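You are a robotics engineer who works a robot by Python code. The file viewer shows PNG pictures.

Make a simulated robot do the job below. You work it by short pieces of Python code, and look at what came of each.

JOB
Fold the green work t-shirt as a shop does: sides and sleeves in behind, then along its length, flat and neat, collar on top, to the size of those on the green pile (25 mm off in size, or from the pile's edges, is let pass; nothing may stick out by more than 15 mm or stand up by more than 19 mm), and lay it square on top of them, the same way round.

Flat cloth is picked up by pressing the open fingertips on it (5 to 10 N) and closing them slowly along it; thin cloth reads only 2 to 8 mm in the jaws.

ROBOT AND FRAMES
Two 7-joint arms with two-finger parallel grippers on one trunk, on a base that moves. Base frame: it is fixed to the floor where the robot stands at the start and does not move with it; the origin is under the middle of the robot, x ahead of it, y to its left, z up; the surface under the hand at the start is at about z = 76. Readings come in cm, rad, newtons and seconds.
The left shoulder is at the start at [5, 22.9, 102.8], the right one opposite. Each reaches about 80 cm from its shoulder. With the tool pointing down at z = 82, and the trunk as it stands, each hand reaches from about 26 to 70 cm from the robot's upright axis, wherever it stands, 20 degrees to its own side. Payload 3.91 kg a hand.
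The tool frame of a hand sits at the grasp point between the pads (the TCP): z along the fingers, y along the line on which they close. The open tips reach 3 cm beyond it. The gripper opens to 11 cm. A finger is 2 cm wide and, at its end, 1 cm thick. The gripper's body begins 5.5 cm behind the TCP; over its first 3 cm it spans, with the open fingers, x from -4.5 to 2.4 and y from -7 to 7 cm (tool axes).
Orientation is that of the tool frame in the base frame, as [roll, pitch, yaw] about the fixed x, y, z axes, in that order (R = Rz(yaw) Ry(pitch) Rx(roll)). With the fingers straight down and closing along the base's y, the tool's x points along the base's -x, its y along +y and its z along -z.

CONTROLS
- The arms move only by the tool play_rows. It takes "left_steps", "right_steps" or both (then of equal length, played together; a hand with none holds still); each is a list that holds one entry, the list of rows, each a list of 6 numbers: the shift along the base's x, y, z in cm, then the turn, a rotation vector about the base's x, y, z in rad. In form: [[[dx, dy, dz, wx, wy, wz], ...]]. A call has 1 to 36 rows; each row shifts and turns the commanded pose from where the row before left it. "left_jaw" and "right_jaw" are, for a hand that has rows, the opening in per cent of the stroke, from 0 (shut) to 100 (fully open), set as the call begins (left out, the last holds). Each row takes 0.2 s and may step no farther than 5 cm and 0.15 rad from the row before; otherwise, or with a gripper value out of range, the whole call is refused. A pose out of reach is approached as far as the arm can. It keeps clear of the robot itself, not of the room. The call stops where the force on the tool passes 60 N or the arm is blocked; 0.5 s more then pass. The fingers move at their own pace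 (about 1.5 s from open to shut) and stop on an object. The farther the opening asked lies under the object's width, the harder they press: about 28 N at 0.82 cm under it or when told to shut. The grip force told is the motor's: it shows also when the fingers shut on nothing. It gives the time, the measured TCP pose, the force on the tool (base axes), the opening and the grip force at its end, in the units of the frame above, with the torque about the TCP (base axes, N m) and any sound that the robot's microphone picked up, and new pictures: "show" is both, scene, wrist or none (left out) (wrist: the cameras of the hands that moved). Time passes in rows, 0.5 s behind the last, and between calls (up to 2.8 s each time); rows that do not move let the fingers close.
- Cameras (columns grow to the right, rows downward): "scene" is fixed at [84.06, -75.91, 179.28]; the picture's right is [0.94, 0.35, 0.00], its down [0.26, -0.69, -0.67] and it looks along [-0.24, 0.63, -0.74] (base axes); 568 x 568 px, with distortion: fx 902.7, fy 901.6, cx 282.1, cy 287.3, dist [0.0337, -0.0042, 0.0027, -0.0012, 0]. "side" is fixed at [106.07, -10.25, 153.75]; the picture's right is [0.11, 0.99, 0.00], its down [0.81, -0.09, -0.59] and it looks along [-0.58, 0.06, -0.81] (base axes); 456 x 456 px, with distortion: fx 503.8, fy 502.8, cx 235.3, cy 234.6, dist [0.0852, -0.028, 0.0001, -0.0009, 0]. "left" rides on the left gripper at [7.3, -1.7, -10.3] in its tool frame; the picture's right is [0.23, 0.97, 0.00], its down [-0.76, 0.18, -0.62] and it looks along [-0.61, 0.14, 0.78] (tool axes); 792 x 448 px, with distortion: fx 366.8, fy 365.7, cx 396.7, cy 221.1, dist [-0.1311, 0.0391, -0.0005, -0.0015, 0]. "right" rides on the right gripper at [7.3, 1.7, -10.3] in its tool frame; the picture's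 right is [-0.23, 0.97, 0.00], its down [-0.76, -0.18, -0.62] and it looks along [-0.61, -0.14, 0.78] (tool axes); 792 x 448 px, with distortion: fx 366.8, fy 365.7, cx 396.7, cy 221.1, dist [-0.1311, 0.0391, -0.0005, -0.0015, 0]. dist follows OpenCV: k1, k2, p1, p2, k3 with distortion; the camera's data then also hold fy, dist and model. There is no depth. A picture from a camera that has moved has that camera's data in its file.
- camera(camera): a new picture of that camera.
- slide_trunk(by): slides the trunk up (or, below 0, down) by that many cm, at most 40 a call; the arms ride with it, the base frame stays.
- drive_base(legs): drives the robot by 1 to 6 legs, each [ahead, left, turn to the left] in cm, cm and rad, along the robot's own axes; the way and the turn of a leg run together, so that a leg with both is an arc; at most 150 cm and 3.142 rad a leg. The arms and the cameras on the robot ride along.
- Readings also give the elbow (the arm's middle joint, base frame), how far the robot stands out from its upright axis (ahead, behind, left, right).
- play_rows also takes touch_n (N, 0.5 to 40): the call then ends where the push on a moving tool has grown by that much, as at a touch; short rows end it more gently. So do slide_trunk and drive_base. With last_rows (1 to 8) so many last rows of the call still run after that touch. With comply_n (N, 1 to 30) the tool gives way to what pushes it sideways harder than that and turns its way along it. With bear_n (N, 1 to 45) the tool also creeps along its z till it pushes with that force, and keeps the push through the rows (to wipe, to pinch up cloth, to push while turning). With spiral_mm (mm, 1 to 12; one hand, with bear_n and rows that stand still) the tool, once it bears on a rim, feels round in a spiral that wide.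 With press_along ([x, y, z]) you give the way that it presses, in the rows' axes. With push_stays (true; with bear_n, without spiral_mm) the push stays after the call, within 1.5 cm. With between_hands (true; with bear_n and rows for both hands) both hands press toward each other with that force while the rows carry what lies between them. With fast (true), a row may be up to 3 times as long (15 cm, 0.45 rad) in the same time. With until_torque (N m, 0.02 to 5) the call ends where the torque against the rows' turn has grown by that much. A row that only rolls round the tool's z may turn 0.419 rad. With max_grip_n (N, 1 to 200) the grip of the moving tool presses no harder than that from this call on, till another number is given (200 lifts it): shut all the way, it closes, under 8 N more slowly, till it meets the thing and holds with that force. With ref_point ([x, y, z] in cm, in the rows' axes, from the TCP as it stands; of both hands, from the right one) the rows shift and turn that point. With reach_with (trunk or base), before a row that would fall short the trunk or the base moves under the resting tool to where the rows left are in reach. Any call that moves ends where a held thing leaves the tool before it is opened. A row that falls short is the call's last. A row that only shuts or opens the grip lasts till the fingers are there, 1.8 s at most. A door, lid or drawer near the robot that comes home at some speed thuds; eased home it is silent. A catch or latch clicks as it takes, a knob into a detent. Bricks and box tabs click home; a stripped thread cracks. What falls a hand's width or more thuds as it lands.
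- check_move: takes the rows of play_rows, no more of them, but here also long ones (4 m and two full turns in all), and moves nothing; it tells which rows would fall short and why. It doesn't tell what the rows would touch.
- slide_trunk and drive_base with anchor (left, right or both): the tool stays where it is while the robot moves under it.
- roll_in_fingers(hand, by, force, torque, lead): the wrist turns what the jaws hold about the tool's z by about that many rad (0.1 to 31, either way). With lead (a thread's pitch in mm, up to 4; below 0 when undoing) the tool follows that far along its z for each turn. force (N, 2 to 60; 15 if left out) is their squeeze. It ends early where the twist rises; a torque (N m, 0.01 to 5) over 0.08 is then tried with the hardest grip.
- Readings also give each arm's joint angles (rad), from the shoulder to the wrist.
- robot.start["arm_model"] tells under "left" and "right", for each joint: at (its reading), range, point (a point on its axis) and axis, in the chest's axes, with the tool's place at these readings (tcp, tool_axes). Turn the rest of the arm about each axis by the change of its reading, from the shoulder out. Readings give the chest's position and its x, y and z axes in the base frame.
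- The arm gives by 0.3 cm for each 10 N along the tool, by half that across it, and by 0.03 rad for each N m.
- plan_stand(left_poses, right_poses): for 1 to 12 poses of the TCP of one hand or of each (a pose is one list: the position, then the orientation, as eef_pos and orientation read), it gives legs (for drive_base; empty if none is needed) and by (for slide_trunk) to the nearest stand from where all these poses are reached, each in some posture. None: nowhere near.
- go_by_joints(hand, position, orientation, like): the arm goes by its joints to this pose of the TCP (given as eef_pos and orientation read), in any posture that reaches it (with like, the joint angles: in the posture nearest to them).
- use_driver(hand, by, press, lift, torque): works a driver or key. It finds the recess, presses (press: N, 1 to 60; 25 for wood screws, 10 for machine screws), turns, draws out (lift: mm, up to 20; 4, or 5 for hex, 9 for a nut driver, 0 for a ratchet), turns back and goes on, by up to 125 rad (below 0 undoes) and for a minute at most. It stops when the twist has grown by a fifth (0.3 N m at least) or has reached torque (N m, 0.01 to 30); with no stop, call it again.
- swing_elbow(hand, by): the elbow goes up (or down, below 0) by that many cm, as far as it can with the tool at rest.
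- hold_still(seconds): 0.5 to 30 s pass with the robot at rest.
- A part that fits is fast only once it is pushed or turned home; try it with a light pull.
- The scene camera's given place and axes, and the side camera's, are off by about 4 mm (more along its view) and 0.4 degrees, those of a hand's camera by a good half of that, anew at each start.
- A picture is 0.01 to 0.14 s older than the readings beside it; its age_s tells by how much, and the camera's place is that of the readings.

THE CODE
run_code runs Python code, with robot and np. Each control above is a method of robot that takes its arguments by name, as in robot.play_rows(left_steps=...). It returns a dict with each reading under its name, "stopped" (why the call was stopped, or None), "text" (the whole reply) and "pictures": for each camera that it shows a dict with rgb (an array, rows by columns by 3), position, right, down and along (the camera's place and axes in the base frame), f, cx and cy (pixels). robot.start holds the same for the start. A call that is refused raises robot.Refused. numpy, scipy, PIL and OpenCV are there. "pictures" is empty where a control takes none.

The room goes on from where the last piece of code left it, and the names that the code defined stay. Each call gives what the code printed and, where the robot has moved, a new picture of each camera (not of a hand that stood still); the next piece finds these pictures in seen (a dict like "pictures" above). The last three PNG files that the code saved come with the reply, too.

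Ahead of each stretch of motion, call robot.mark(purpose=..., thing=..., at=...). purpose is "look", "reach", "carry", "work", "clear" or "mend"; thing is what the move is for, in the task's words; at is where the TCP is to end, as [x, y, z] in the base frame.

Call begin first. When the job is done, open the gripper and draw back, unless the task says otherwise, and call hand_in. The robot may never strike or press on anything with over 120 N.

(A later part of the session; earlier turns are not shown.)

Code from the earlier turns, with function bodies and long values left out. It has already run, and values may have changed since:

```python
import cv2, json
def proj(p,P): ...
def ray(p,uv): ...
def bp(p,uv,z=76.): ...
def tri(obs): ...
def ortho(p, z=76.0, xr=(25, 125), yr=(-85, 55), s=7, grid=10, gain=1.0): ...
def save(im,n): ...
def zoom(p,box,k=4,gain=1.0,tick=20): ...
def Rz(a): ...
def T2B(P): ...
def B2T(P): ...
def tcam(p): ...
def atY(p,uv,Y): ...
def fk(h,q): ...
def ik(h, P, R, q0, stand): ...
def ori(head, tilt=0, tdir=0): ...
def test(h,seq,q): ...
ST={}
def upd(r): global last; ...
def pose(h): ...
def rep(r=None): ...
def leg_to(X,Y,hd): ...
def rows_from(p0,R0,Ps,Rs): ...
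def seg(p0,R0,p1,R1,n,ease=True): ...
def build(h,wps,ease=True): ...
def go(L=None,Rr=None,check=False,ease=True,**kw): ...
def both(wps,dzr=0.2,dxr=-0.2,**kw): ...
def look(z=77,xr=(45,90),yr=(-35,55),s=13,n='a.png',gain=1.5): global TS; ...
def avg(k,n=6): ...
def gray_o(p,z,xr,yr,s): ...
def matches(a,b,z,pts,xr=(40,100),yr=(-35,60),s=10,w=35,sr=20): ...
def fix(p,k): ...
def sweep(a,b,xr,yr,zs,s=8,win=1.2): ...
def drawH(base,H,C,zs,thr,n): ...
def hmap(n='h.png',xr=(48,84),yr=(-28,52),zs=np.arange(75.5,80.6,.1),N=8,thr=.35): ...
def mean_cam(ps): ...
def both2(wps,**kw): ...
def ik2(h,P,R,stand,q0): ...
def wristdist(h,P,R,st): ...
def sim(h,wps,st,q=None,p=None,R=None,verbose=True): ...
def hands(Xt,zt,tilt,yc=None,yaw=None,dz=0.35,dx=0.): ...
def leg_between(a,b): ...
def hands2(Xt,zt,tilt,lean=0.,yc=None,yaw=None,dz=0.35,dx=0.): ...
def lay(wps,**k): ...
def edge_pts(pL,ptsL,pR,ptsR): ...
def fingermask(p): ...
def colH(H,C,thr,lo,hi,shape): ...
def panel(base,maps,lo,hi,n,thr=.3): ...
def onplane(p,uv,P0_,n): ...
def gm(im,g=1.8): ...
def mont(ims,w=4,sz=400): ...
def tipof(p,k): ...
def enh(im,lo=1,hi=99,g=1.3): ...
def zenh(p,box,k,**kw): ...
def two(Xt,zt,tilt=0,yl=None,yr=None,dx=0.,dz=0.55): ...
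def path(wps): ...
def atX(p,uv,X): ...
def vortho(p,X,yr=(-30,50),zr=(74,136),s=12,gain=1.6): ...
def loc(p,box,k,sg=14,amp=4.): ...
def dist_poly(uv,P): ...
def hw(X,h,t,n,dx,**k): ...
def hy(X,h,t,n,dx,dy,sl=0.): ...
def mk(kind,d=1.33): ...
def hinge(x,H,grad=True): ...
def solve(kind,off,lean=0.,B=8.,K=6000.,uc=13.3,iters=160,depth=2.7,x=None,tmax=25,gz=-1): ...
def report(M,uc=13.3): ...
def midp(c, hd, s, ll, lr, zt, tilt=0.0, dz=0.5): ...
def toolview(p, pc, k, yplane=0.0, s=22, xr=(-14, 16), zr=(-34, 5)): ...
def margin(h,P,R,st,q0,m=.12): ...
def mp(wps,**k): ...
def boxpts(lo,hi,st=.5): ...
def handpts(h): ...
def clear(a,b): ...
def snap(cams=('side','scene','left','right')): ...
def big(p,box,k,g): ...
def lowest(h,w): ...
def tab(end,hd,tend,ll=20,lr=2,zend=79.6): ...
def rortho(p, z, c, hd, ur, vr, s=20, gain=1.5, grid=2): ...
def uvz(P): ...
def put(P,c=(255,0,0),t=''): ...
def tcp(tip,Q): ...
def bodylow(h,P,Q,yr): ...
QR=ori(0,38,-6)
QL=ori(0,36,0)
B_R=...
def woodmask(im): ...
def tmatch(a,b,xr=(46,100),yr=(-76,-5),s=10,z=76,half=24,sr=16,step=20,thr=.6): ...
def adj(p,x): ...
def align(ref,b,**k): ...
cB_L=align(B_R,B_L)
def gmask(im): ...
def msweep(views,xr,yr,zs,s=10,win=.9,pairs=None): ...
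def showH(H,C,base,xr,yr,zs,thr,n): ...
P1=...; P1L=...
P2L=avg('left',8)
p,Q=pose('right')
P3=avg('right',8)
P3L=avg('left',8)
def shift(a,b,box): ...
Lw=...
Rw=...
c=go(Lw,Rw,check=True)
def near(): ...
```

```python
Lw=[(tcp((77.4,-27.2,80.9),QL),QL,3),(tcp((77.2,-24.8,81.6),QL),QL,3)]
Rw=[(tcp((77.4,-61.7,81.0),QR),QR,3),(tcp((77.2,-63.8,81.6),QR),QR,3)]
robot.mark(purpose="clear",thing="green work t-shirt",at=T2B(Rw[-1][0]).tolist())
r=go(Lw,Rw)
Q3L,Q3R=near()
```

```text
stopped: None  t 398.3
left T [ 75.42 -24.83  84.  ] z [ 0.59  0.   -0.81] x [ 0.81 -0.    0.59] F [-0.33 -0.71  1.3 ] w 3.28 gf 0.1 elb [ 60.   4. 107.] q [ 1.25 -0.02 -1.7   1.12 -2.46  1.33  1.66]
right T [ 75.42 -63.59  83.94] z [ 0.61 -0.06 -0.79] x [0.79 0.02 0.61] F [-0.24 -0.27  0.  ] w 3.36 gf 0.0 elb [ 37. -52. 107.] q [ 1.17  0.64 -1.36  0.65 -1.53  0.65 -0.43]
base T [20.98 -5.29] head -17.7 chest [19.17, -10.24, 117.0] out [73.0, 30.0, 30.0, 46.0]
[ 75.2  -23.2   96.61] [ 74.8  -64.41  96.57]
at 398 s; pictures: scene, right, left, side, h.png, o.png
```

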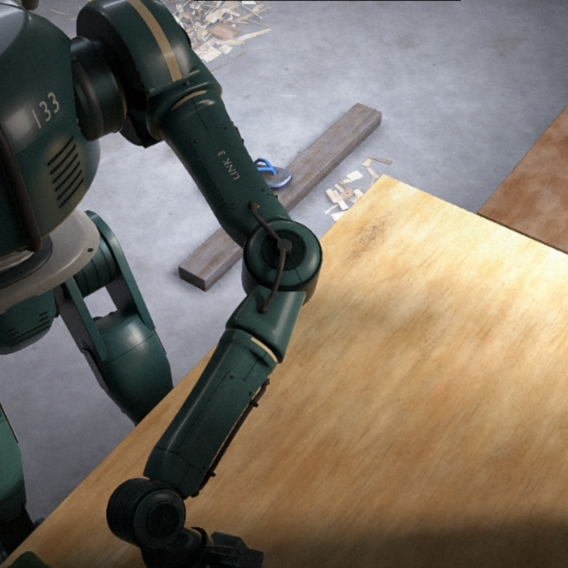

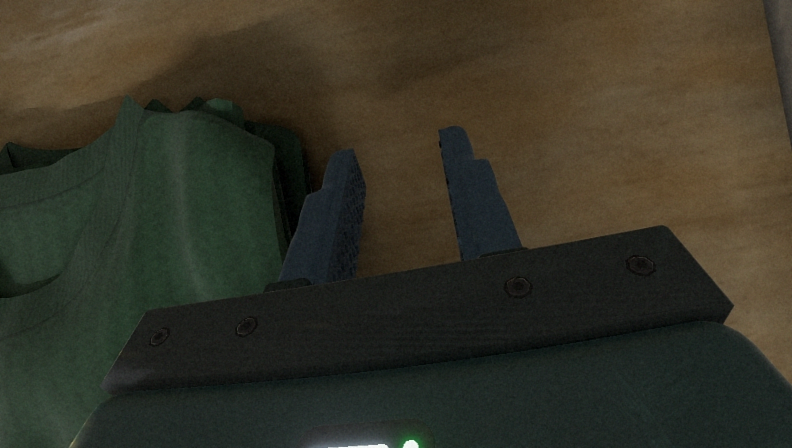

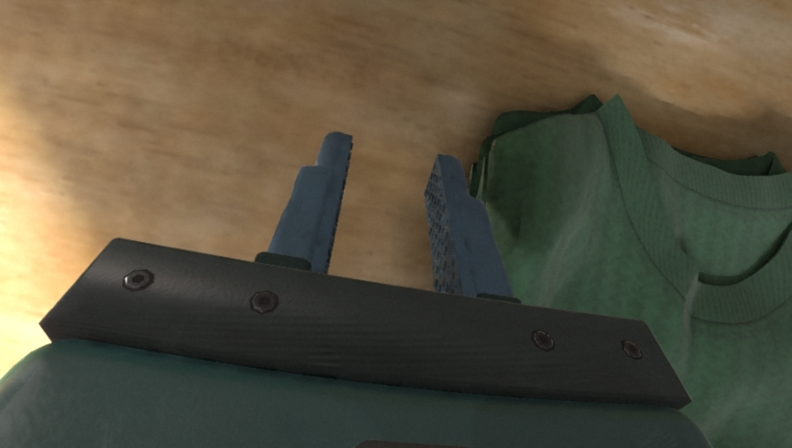

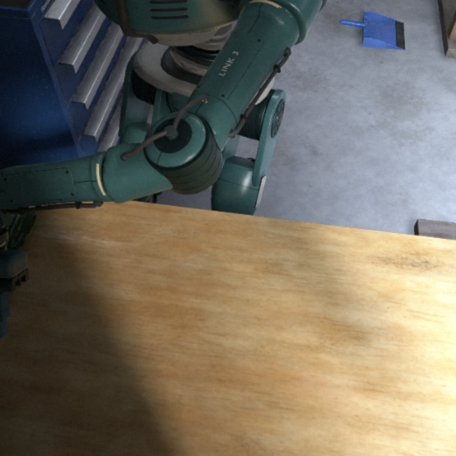

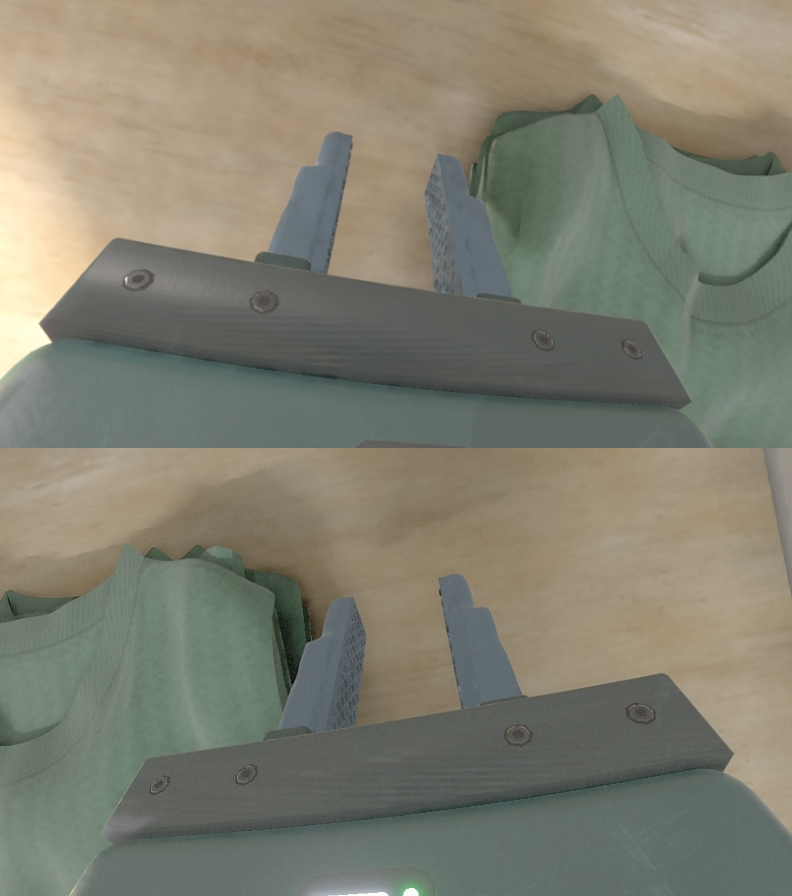

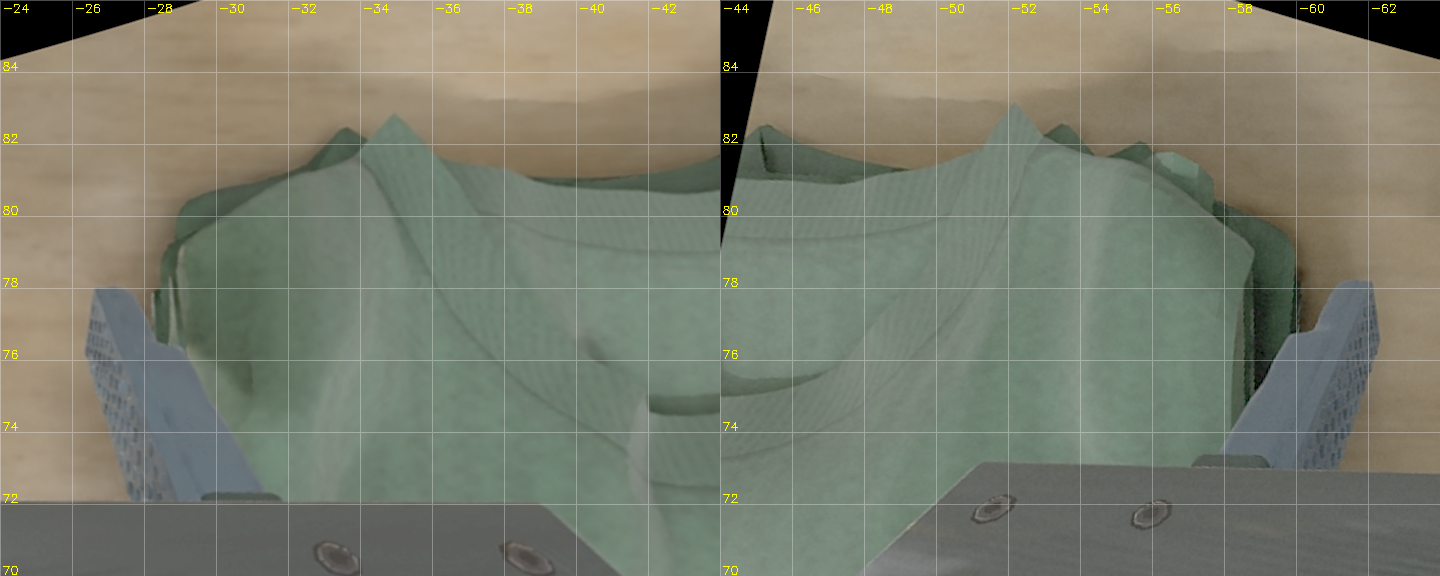

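```python
Lw=[(tcp((75.5,-24.5,88),QL),QL,3),((68,-27,101),QL,6)]
Rw=[(tcp((75.5,-63.5,88),QR),QR,3),((68.5,-53,101),QR,6)]
c=go(Lw,Rw,check=True)
if 'every row is in reach' in c['text']:
    robot.mark(purpose="clear",thing="green work t-shirt",at=T2B(Rw[-1][0]).tolist())
    r=go(Lw,Rw,left_jaw=100,right_jaw=100)
    D_L=avg('left',10);D_R=avg('right',10)
    cD_R=align(B_R,D_R);cD_L=align(cB_L,D_L)
    save(np.vstack([np.hstack([ortho(v,81.3,(58,87),(-64,-25),22,2,g) for v,g in pr]) for pr in (((cB_L,1.9),(B_R,2.1)),((cD_L,1.9),(cD_R,2.1)))]),'o.png')
```

```text
every row is in reach
stopped: None  t 400.6
left T [ 68.02 -27.06 101.05] z [ 0.59 -0.   -0.81] x [ 0.81 -0.    0.59] F [-0.04 -0.63  1.2 ] w 11.0 gf 0.1 elb [ 61.   3. 115.] q [ 1.5  -0.04 -1.51  1.43 -2.27  1.74  1.71]
right T [ 68.48 -53.05 101.04] z [ 0.61 -0.07 -0.79] x [0.79 0.02 0.61] F [-0.24 -0.27  0.2 ] w 10.96 gf 0.0 elb [ 27. -58. 115.] q [ 1.44  1.04 -1.43  1.64 -1.92  1.    0.37]
base T [20.98 -5.28] head -17.7 chest [19.17, -10.25, 117.0] out [64.0, 30.0, 30.0, 55.0]
147 dpos [-0.01  0.01  0.02] drot [-0.04 -0.02  0.01] med res px 0.09
136 dpos [ 0.34 -0.81 -0.17] drot [ 0.06 -0.58 -0.16] med res px 0.09
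at 401 s; pictures: scene, right, left, side, o.png
```

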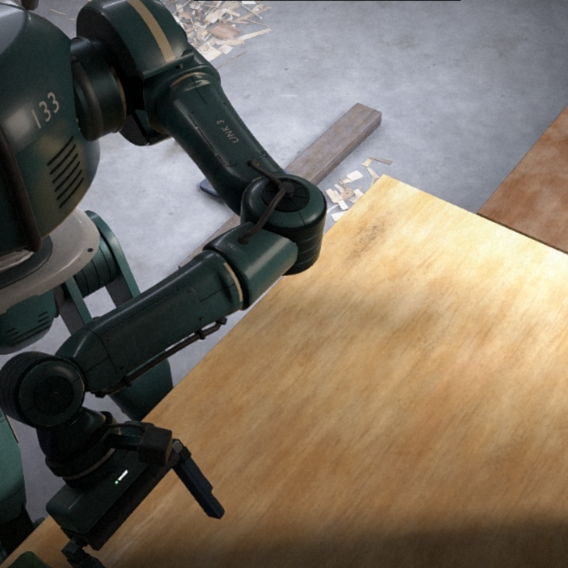

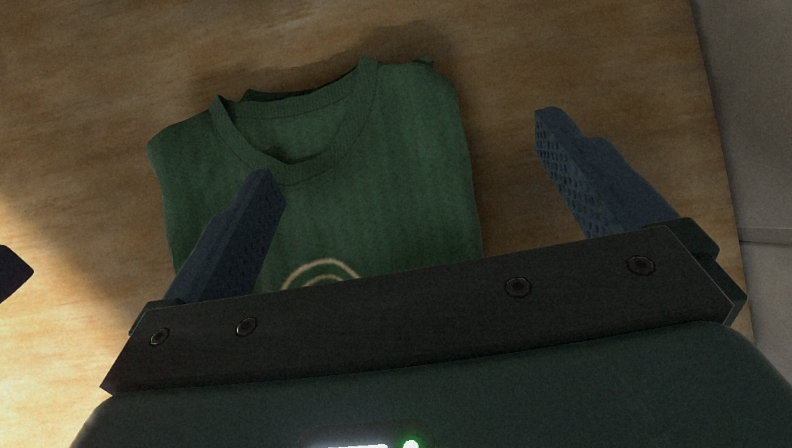

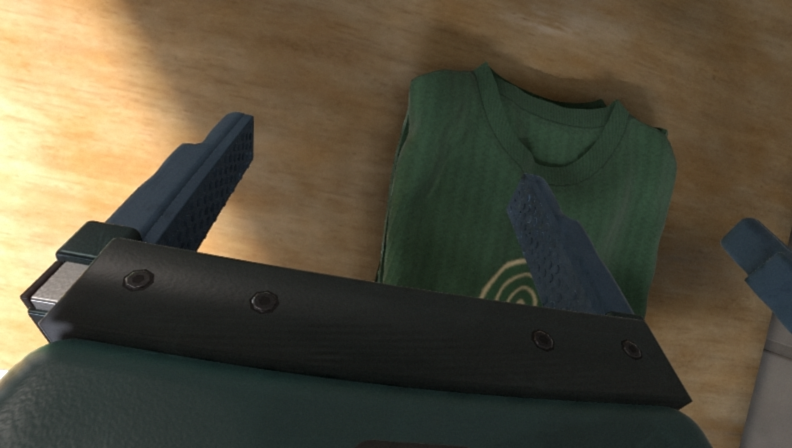

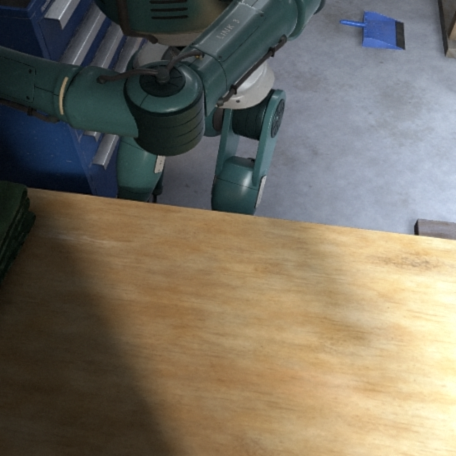

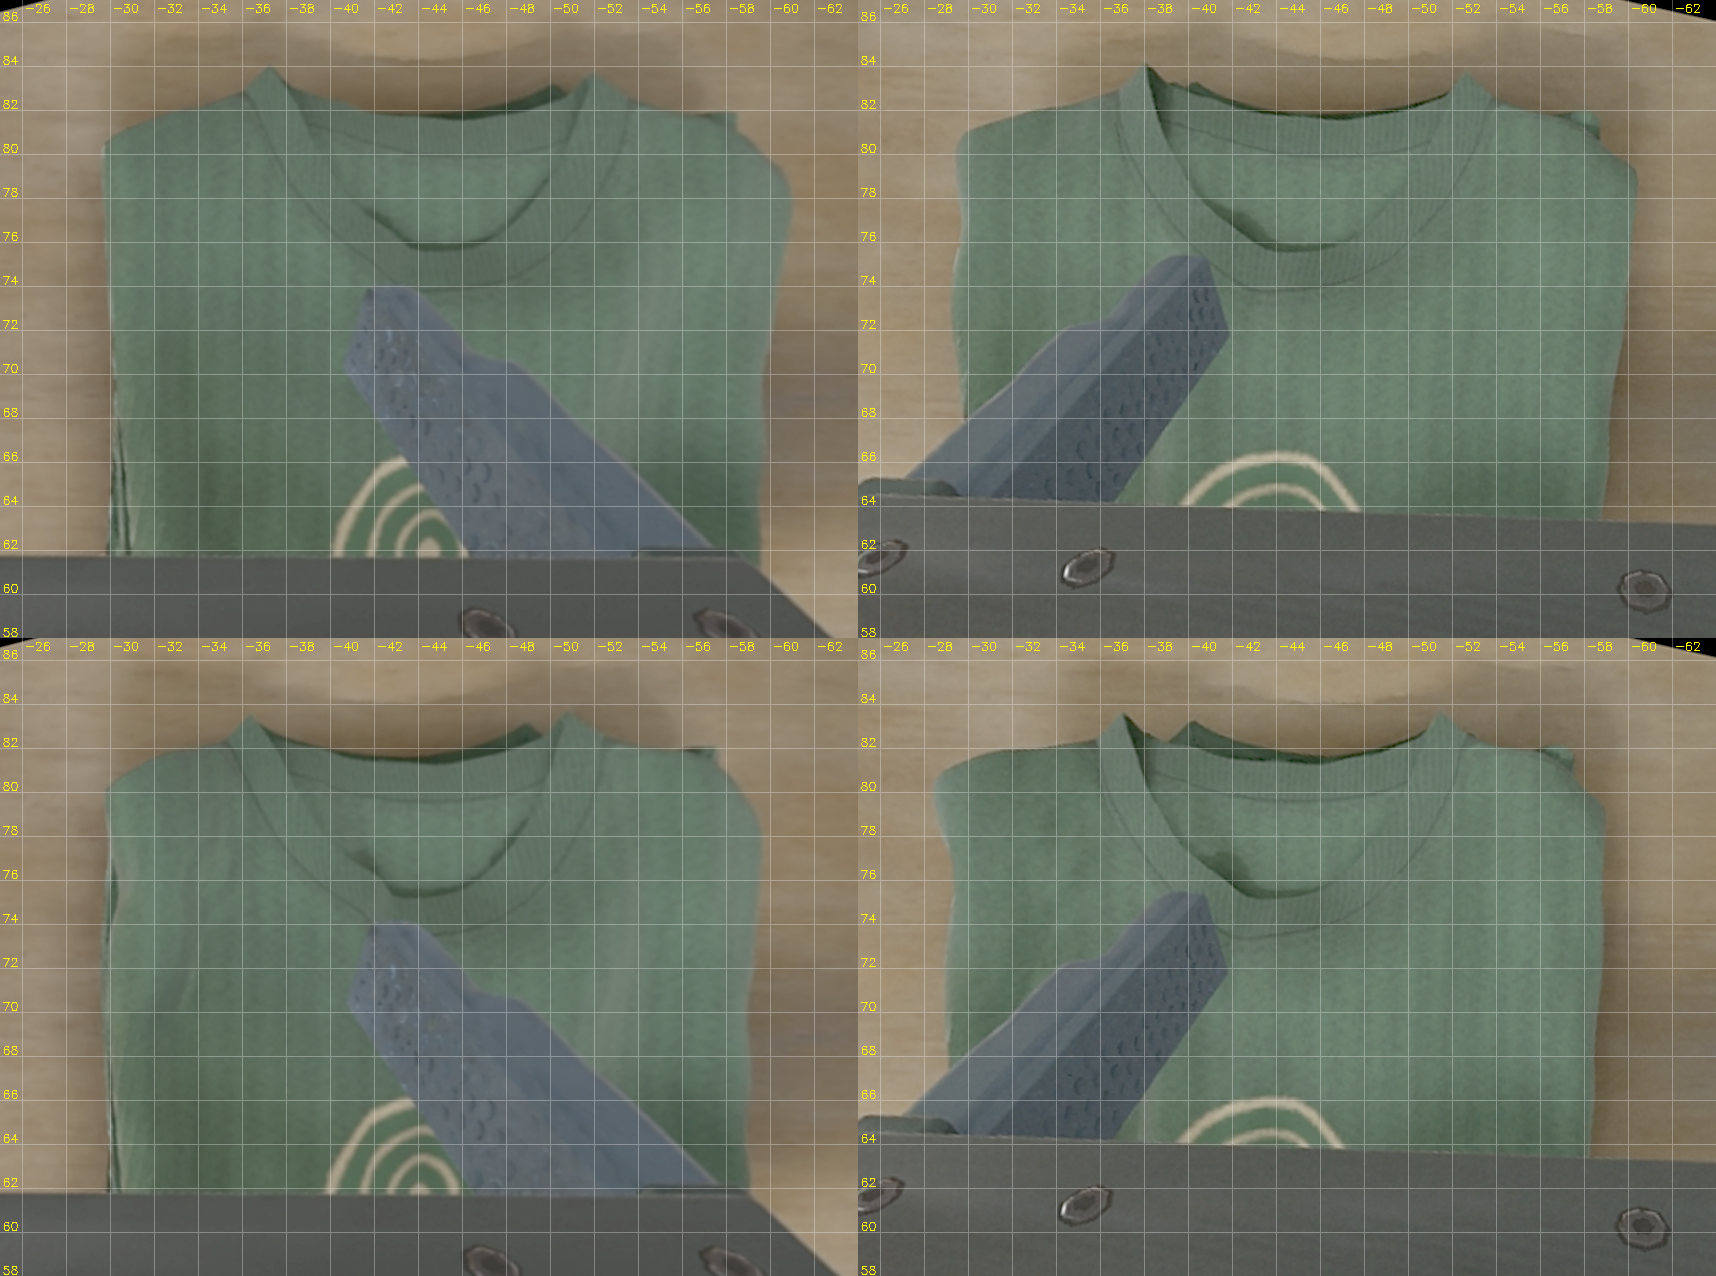

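```python
xr,yr=(60,86),(-62,-26);zs=np.arange(79,85.1,.1)
cQ3L=align(cD_L,Q3L,xr=(70,95),yr=(-45,-5),thr=.5,step=12);cQ3R=align(cD_R,Q3R,xr=(70,95),yr=(-76,-45),thr=.5,step=12)
H,C=msweep([cD_R,cD_L,cQ3L,cQ3R],xr,yr,zs,win=.7);showH(H,C,cD_R,xr,yr,zs,.2,'h.png')
H2,C2=msweep([cD_R,cD_L],xr,yr,zs,win=.9);showH(H2,C2,cD_L,xr,yr,zs,.25,'h2.png')
save(np.hstack([zoom(D_L,(360,50,700,300),3,2.0),zoom(D_R,(130,45,500,295),3,2.3)]),'c.png')
```

```text
37 dpos [ 0.63 -1.1   0.16] drot [ 0.05 -0.22  0.  ] med res px 0.25
16 dpos [ 0.12 -0.3  -0.08] drot [-0.1  -0.08 -0.12] med res px 0.28
at 401 s; pictures: h.png, h2.png
```

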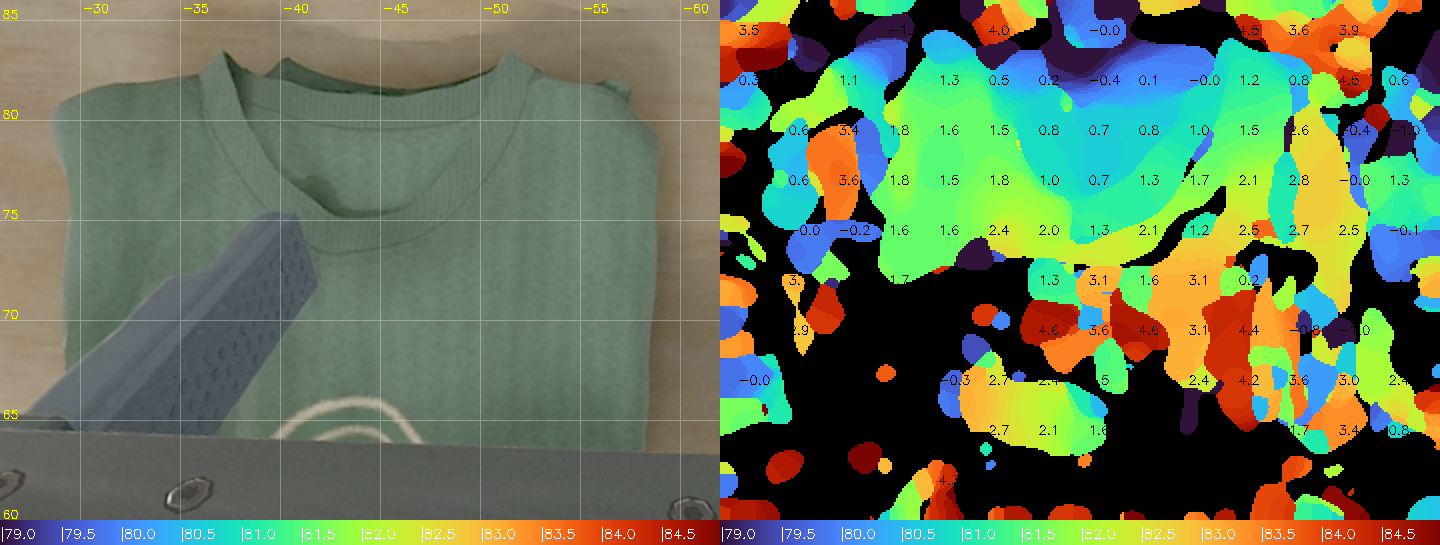

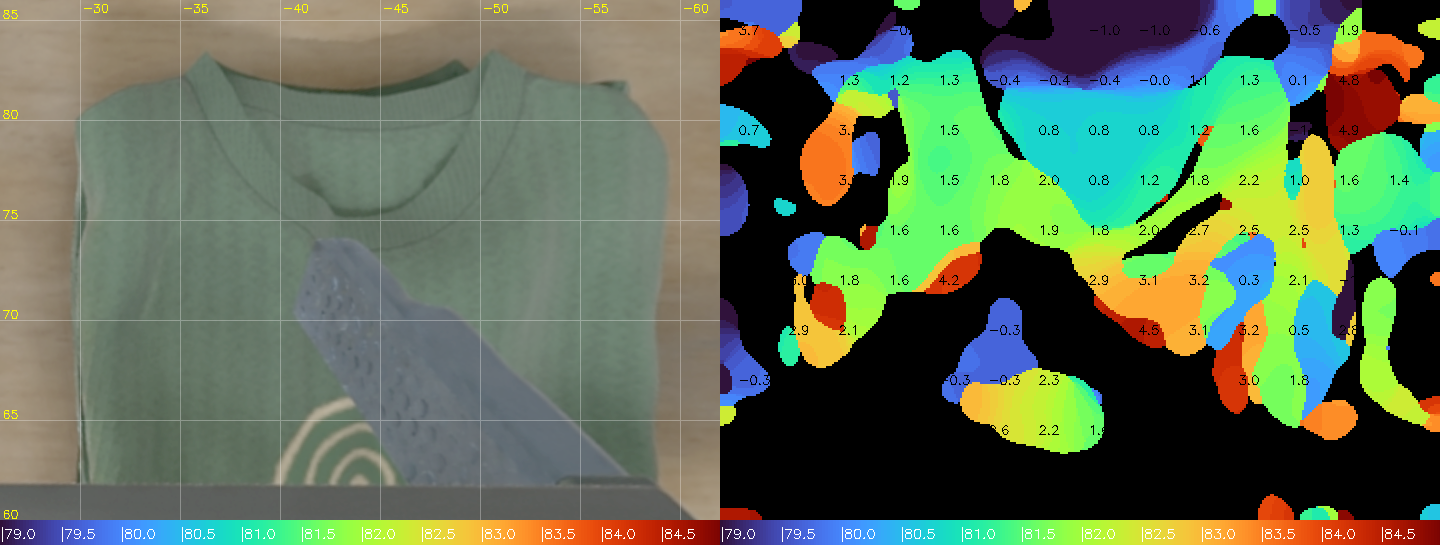

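```python
Qn=ori(0,24,0)
Rw=[(tcp((78,-46.5,90),Qn),Qn,6),(tcp((80.8,-43.8,84),Qn),Qn,4)]
c=go(None,Rw+[(tcp((80.8,-43.8,80.6),Qn),Qn,3)],check=True)
print([round(clear(pose('left'),w),1) for w in Rw])
if 'every row is in reach' in c['text']:
    robot.mark(purpose="mend",thing="green work t-shirt (draw the left shoulder flat from the collar)",at=T2B(tcp((80.8,-44,80.8),Qn)).tolist())
    r=go(None,Rw,right_jaw=66)
    G1R=avg('right',8);G1L=avg('left',8)
    im=ortho(G1R,80.8,(72,86),(-58,-30),40,2,2.3)
    p,Q=pose('right');w=ST['right_grip_width'];t=p+3*Q[:,2]-Q[:,0]
    for sg in(-1,1):
        a=t+sg*w/2*Q[:,1];b=t+sg*(w/2+1)*Q[:,1];cv2.line(im,(int((-30-a[1])*40),int((86-a[0])*40)),(int((-30-b[1])*40),int((86-b[0])*40)),(255,0,0),3)
    save(im,'o.png');save(np.vstack([gm(G1L['rgb'],1.9),gm(G1R['rgb'],2.2)]),'h.png');print(G1R['position'])
```

```text
every row is in reach
[np.float64(6.9), np.float64(5.6)]
stopped: None  t 402.9
left T [ 68.06 -27.04 101.  ] z [ 0.58  0.   -0.81] x [ 0.81 -0.    0.58] F [-0.31 -0.39  0.9 ] w 11.0 gf 0.0 elb [ 61.   3. 115.] q [ 1.5  -0.04 -1.51  1.43 -2.27  1.74  1.71]
right T [ 79.5  -43.72  86.64] z [ 0.4   0.   -0.91] x [0.91 0.   0.4 ] F [-0.24 -0.27  0.5 ] w 7.26 gf 0.1 elb [ 42. -47. 110.] q [ 1.31  0.42 -1.51  0.9  -1.81  0.98  0.21]
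base T [20.98 -5.29] head -17.7 chest [19.17, -10.25, 117.03] out [72.0, 30.0, 30.0, 40.0]
[ 82.05 -45.41  98.91]
at 403 s; pictures: scene, right, side, o.png, h.png
```

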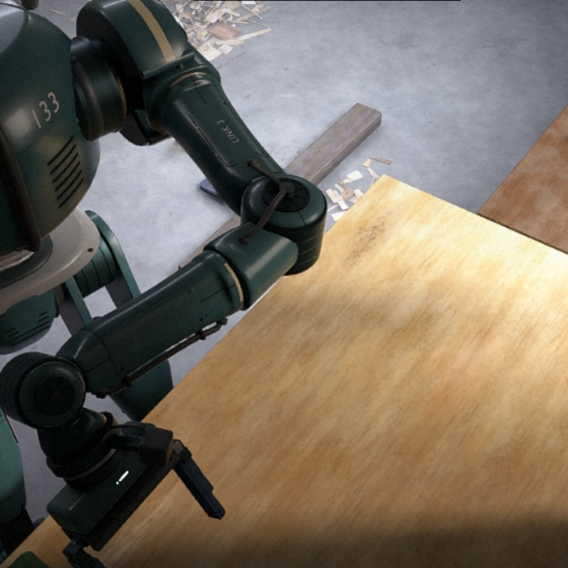

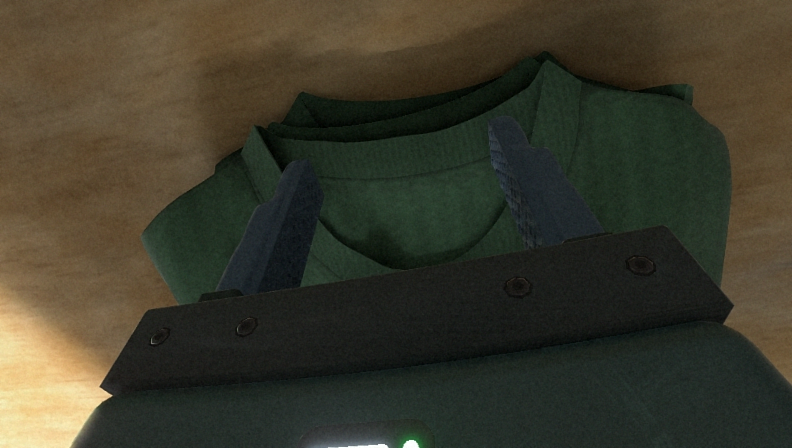

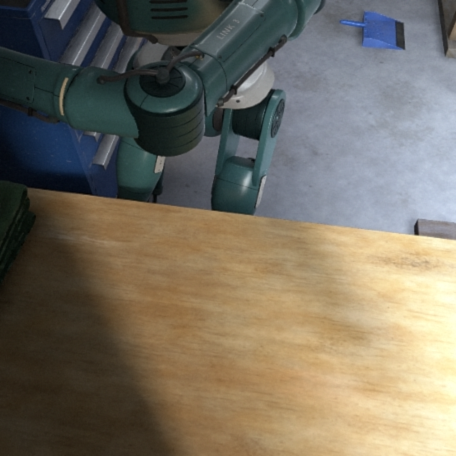

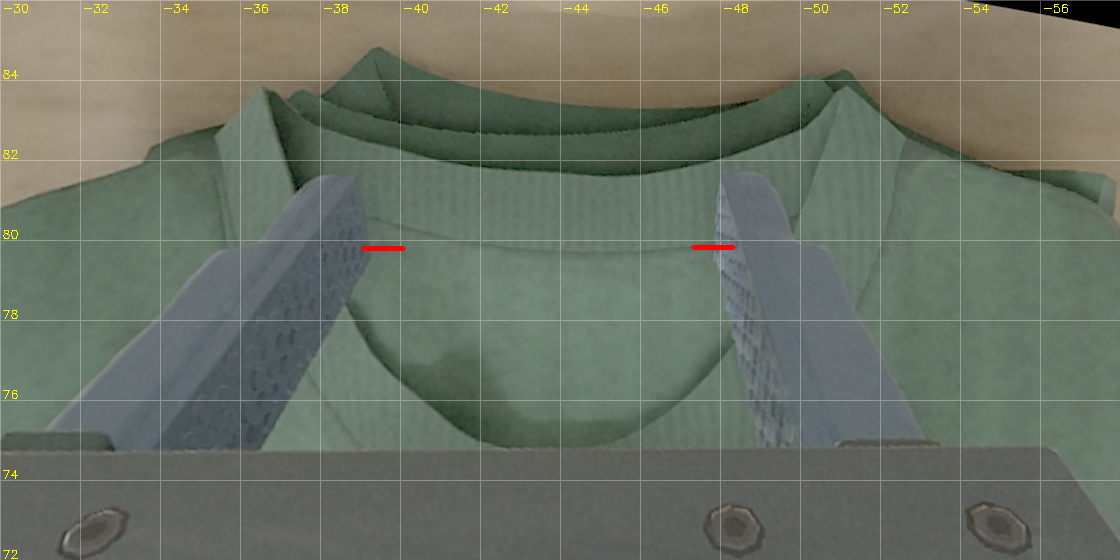

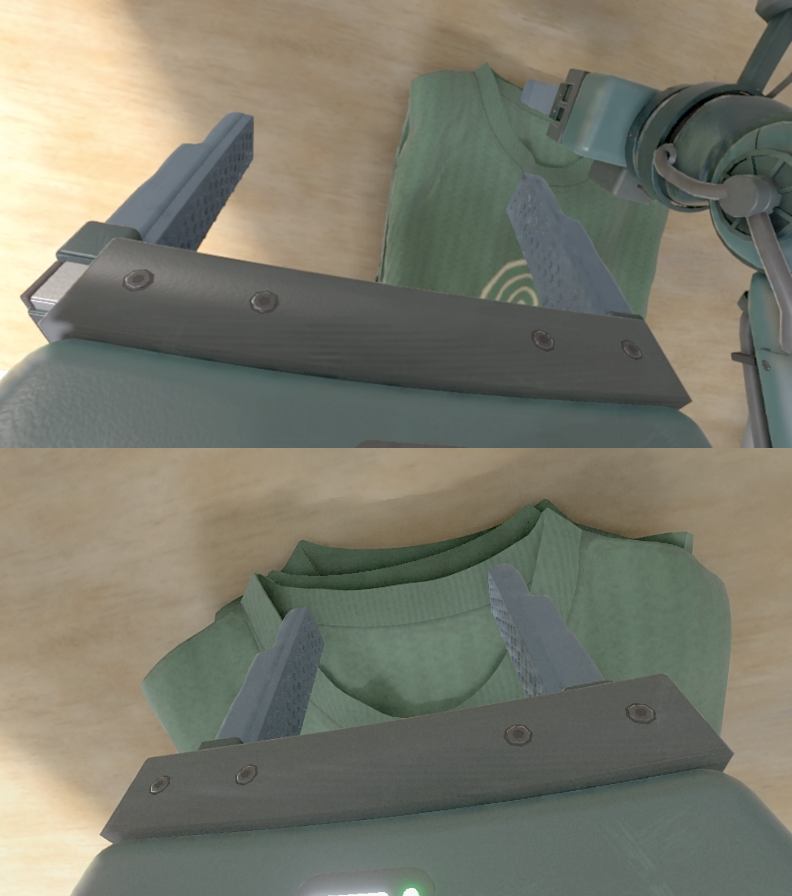

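```python
Rw=[(tcp((81.4,-43.75,82.2),Qn),Qn,3)]
r=go(None,Rw+[(tcp((81.4,-43.75,79.8),Qn),Qn,12)],touch_n=4)
p,Q=pose('right');print('tip',p+3*Q[:,2])
G2R=avg('right',6);save(gm(G2R['rgb'],2.2),'h.png')
```

```text
stopped: stopped in row 12 (right hand): the force on the tool changed by as much as was asked; the commanded pose now lies on the row's line, as far along as the tool got  t 406.0
left T [ 68.03 -27.01 101.01] z [ 0.59  0.   -0.81] x [ 0.81 -0.    0.59] F [-0.63 -0.37  1.3 ] w 11.0 gf 0.1 elb [ 61.   3. 115.] q [ 1.5  -0.04 -1.51  1.43 -2.27  1.74  1.71]
right T [ 80.25 -43.81  83.71] z [ 0.4   0.   -0.91] x [0.91 0.   0.4 ] F [-0.77 -0.2   1.7 ] w 7.26 gf 0.0 elb [ 43. -45. 108.] q [ 1.27  0.35 -1.5   0.76 -1.8   0.93  0.14]
base T [20.98 -5.29] head -17.7 chest [19.14, -10.22, 117.03] out [73.0, 30.0, 30.0, 37.0]
tip [ 81.47 -43.8   80.97]
at 406 s; pictures: scene, right, side, h.png
```

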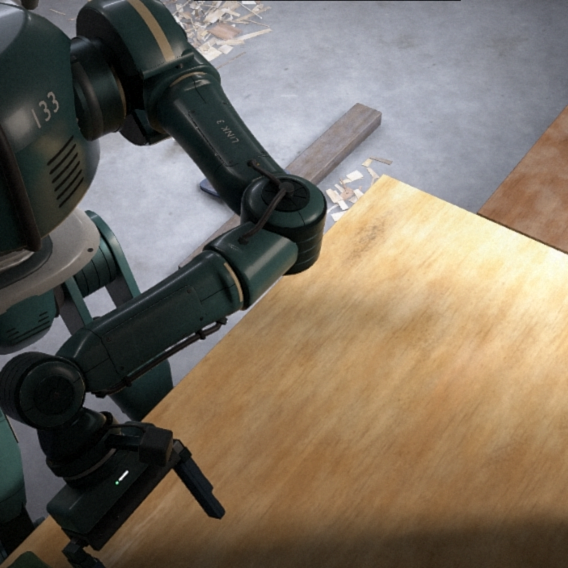

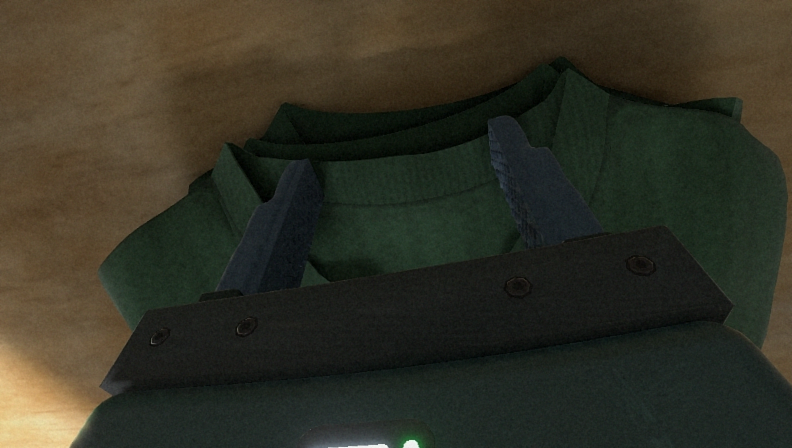

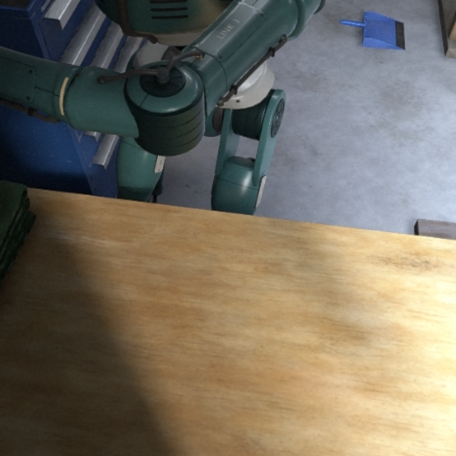

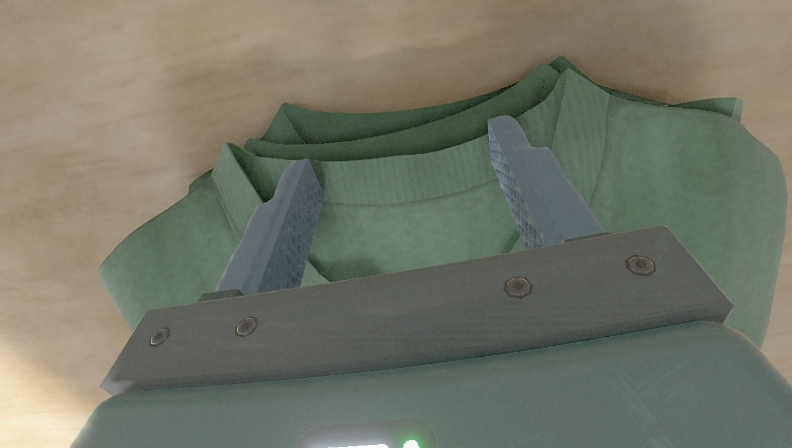

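```python
r=robot.play_rows(right_steps=[[[0]*6]*4],bear_n=5,press_along=[0,0,-1]);rep(r)
G3L=avg('left',8);G3R=avg('right',6)
d=T2B([0,-.45,0])/3
r=robot.play_rows(right_steps=[[[0]*6]+[[*d,0,0,0]]*3+[[0]*6]],right_jaw=54,bear_n=5,press_along=[0,0,-1]);rep(r)
G4L=avg('left',8);G4R=avg('right',6)
save(np.vstack([gm(G3R['rgb'],2.2)[:350],gm(G4R['rgb'],2.2)[:350]]),'h.png')
save(np.hstack([zoom(v,(370,50,560,220),4,2.0) for v in (G3L,G4L)]),'c.png')
```

```text
stopped: None  t 407.3
left T [ 68.01 -27.01 101.03] z [ 0.59  0.   -0.81] x [ 0.81 -0.    0.59] F [-0.36 -0.61  1.4 ] w 11.0 gf 0.1 elb [ 61.   3. 115.] q [ 1.5  -0.04 -1.51  1.43 -2.27  1.74  1.71]
right T [ 80.27 -43.84  83.64] z [ 0.41  0.   -0.91] x [0.91 0.   0.41] F [-1.92  0.22  6.1 ] w 7.24 gf 0.0 elb [ 43. -45. 108.] q [ 1.26  0.35 -1.5   0.76 -1.8   0.93  0.14]
base T [20.98 -5.29] head -17.7 chest [19.12, -10.21, 117.03] out [73.0, 30.0, 30.0, 37.0]
stopped: None  t 409.6
left T [ 68.01 -27.   101.03] z [ 0.59  0.   -0.81] x [ 0.81 -0.    0.59] F [-0.4  -0.83  1.4 ] w 11.0 gf 0.1 elb [ 61.   3. 115.] q [ 1.5  -0.04 -1.51  1.43 -2.27  1.74  1.71]
right T [ 80.29 -44.16  83.66] z [ 0.41  0.   -0.91] x [ 0.91 -0.    0.41] F [0.62 0.78 5.3 ] w 5.88 gf 0.1 elb [ 43. -45. 108.] q [ 1.26  0.35 -1.5   0.76 -1.8   0.92  0.13]
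base T [20.98 -5.28] head -17.7 chest [19.13, -10.2, 117.03] out [73.0, 30.0, 30.0, 37.0]
at 417 s; pictures: scene, right, side, h.png, c.png
```

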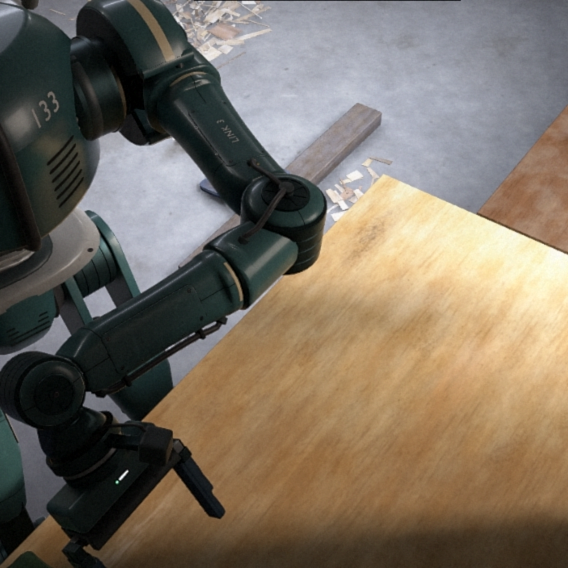

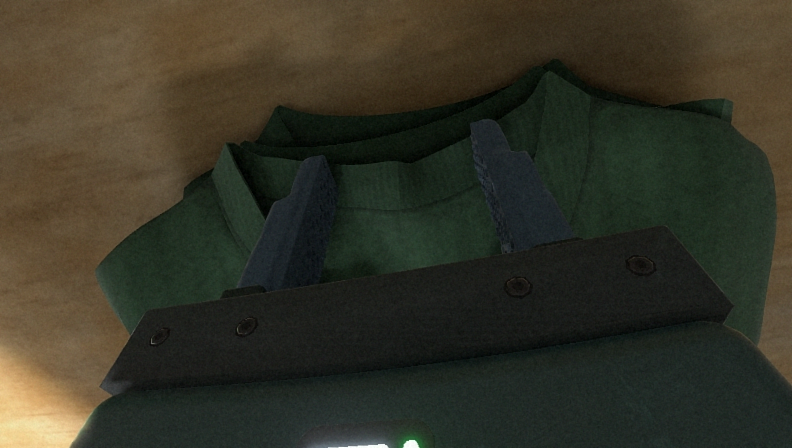

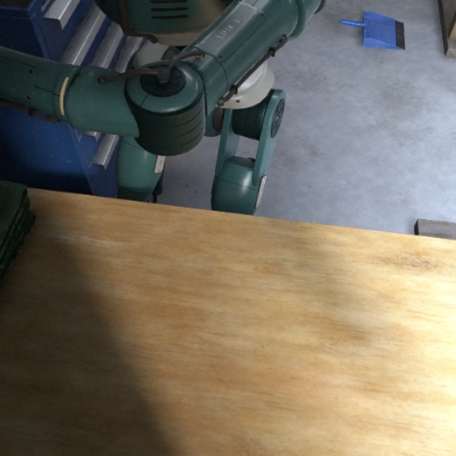

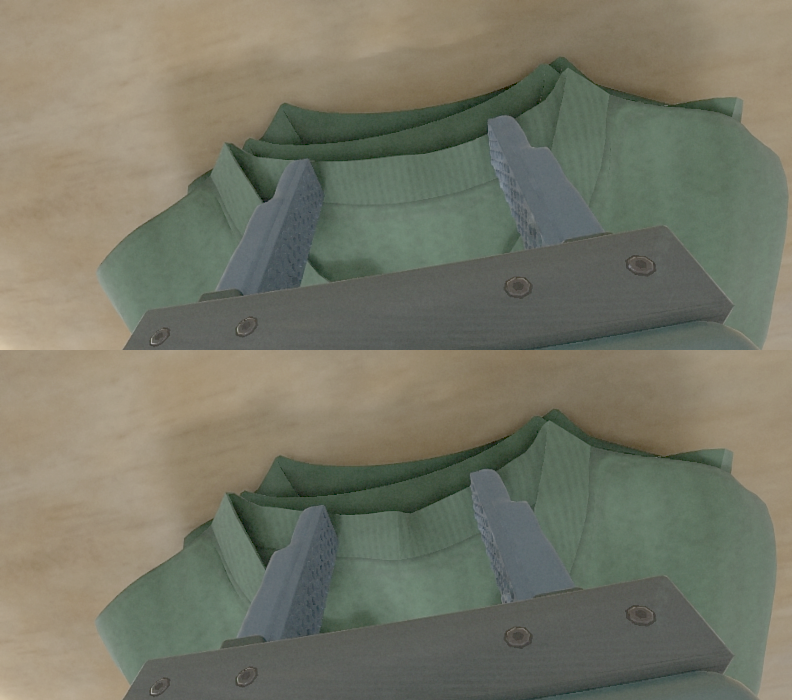

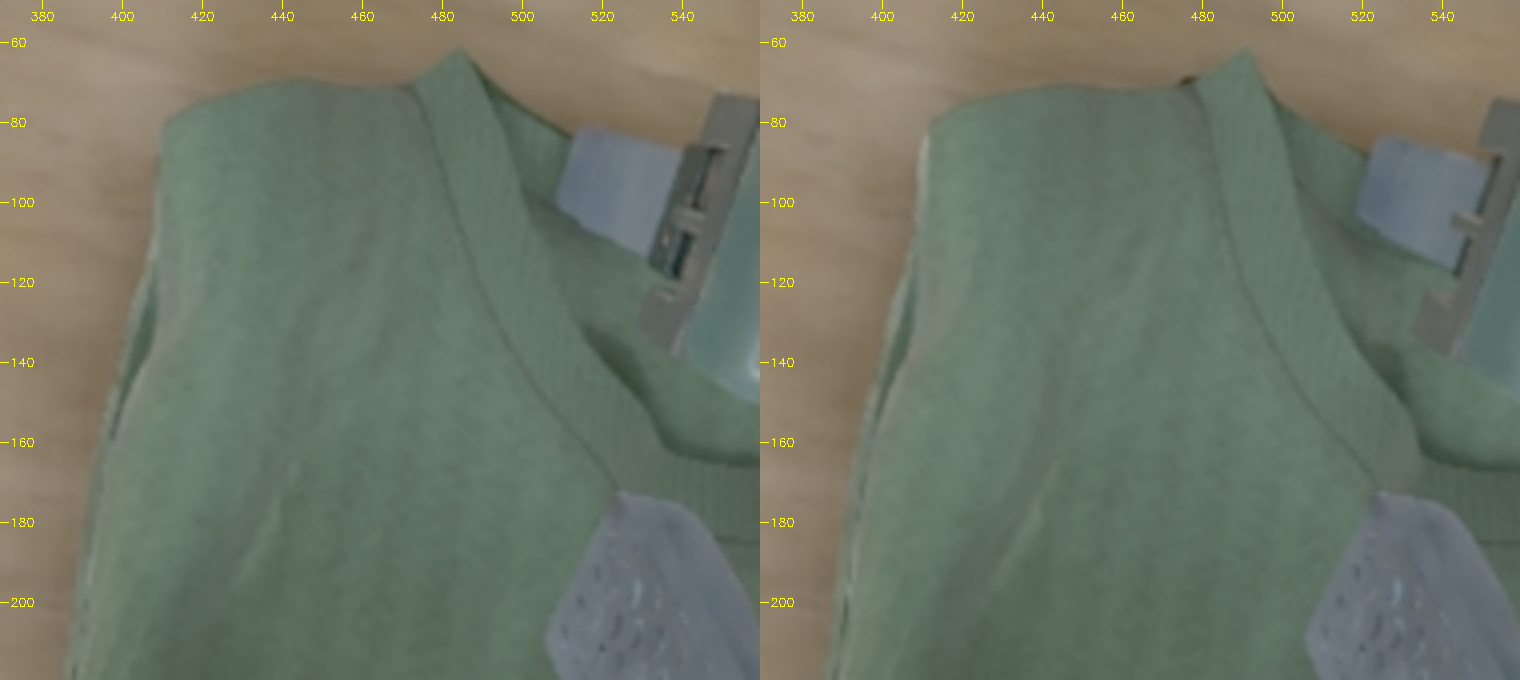

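```python
def silh(p,box,Y0,side='L'):
    # outline of the green cloth against the wood, carried onto the upright plane Y=Y0
    x0,y0,x1,y1=box;f=cv2.GaussianBlur(p['rgb'],(0,0),1).astype(np.float32);g=(f[...,1]-f[...,0])/(f[...,1]+f[...,0]+2)
    out=[]
    for v in range(y0,y1,2):
        row=g[v,x0:x1] if side=='L' else g[v,x0:x1][::-1]
        i=np.argmax(row>0.01)
        if i==0: continue
        u=i-1+(0.01-row[i-1])/(row[i]-row[i-1]);u=x0+u if side=='L' else x1-1-u
        d=ray(p,(u,v))[0];t=(Y0-p['position'][1])/d[1];out.append(p['position']+t*d)
    return np.array(out)
def prof(S,xs): 
    o=np.argsort(S[:,0]);return np.round(np.interp(xs,S[o,0],S[o,2],left=np.nan,right=np.nan),2)
xs=np.arange(76,81.1,1.)
for nm,p,bx in(('G1R',G1R,(110,215,230,300)),('G3R',G3R,(70,255,190,322)),('G4R',G4R,(70,255,190,322))):
    S=silh(p,bx,-30.4);print(nm,p['position'],prof(S,xs),'max',S[:,2].max().round(2))
for nm,p,bx in(('B_R',B_R,(120,135,200,250)),('D_R',D_R,(120,140,200,250))):
    S=silh(p,bx,-30.4);print(nm,prof(S,np.arange(70,81.1,1.)),'max',S[:,2].max().round(2))
```

```text
G1R [ 82.05 -45.41  98.91] [83.11 83.31 83.57 83.77 83.39   nan] max 83.83
G3R [ 82.79 -45.48  95.94] [  nan   nan 83.48 83.64 83.46   nan] max 83.69
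G4R [ 82.74 -45.85  95.96] [  nan   nan 83.37 83.46 83.26   nan] max 83.48
B_R [82.35 82.54 82.71 82.8  82.71 82.5  82.19 82.15 82.38 82.48 82.37 81.46] max 82.8
D_R [83.1  83.1  83.1  83.   82.85 82.67 82.71 83.04 83.53 83.75 83.31   nan] max 83.77
at 417 s; pictures: none, as the robot has not moved
```

```python
d=T2B([0,-.65,0])/3
r=robot.play_rows(right_steps=[[[0]*6]+[[*d,0,0,0]]*3+[[0]*6]],right_jaw=44,bear_n=5,press_along=[0,0,-1]);rep(r)
G5L=avg('left',8);G5R=avg('right',6)
save(np.vstack([gm(G4R['rgb'],2.2)[:350],gm(G5R['rgb'],2.2)[:350]]),'h.png')
save(np.hstack([zoom(v,(370,50,560,220),4,2.0) for v in (G4L,G5L)]),'c.png')
S=silh(G5R,(60,255,190,322),-30.4);print(prof(S,xs),'max',S[:,2].max().round(2))
```

```text
stopped: None  t 422.4
left T [ 68.02 -27.   101.03] z [ 0.59  0.   -0.81] x [ 0.81 -0.    0.59] F [-0.33 -0.71  1.3 ] w 11.0 gf 0.1 elb [ 61.   3. 115.] q [ 1.5  -0.04 -1.51  1.43 -2.27  1.74  1.71]
right T [ 80.29 -44.77  83.64] z [ 0.42  0.   -0.91] x [0.91 0.   0.42] F [-0.39  2.28  5.2 ] w 4.58 gf 0.0 elb [ 43. -46. 108.] q [ 1.26  0.36 -1.5   0.75 -1.79  0.91  0.12]
base T [20.98 -5.28] head -17.7 chest [19.14, -10.2, 117.03] out [73.0, 30.0, 30.0, 38.0]
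[  nan   nan 83.16 83.26 83.1    nan] max 83.28
at 422 s; pictures: scene, right, side, h.png, c.png
```

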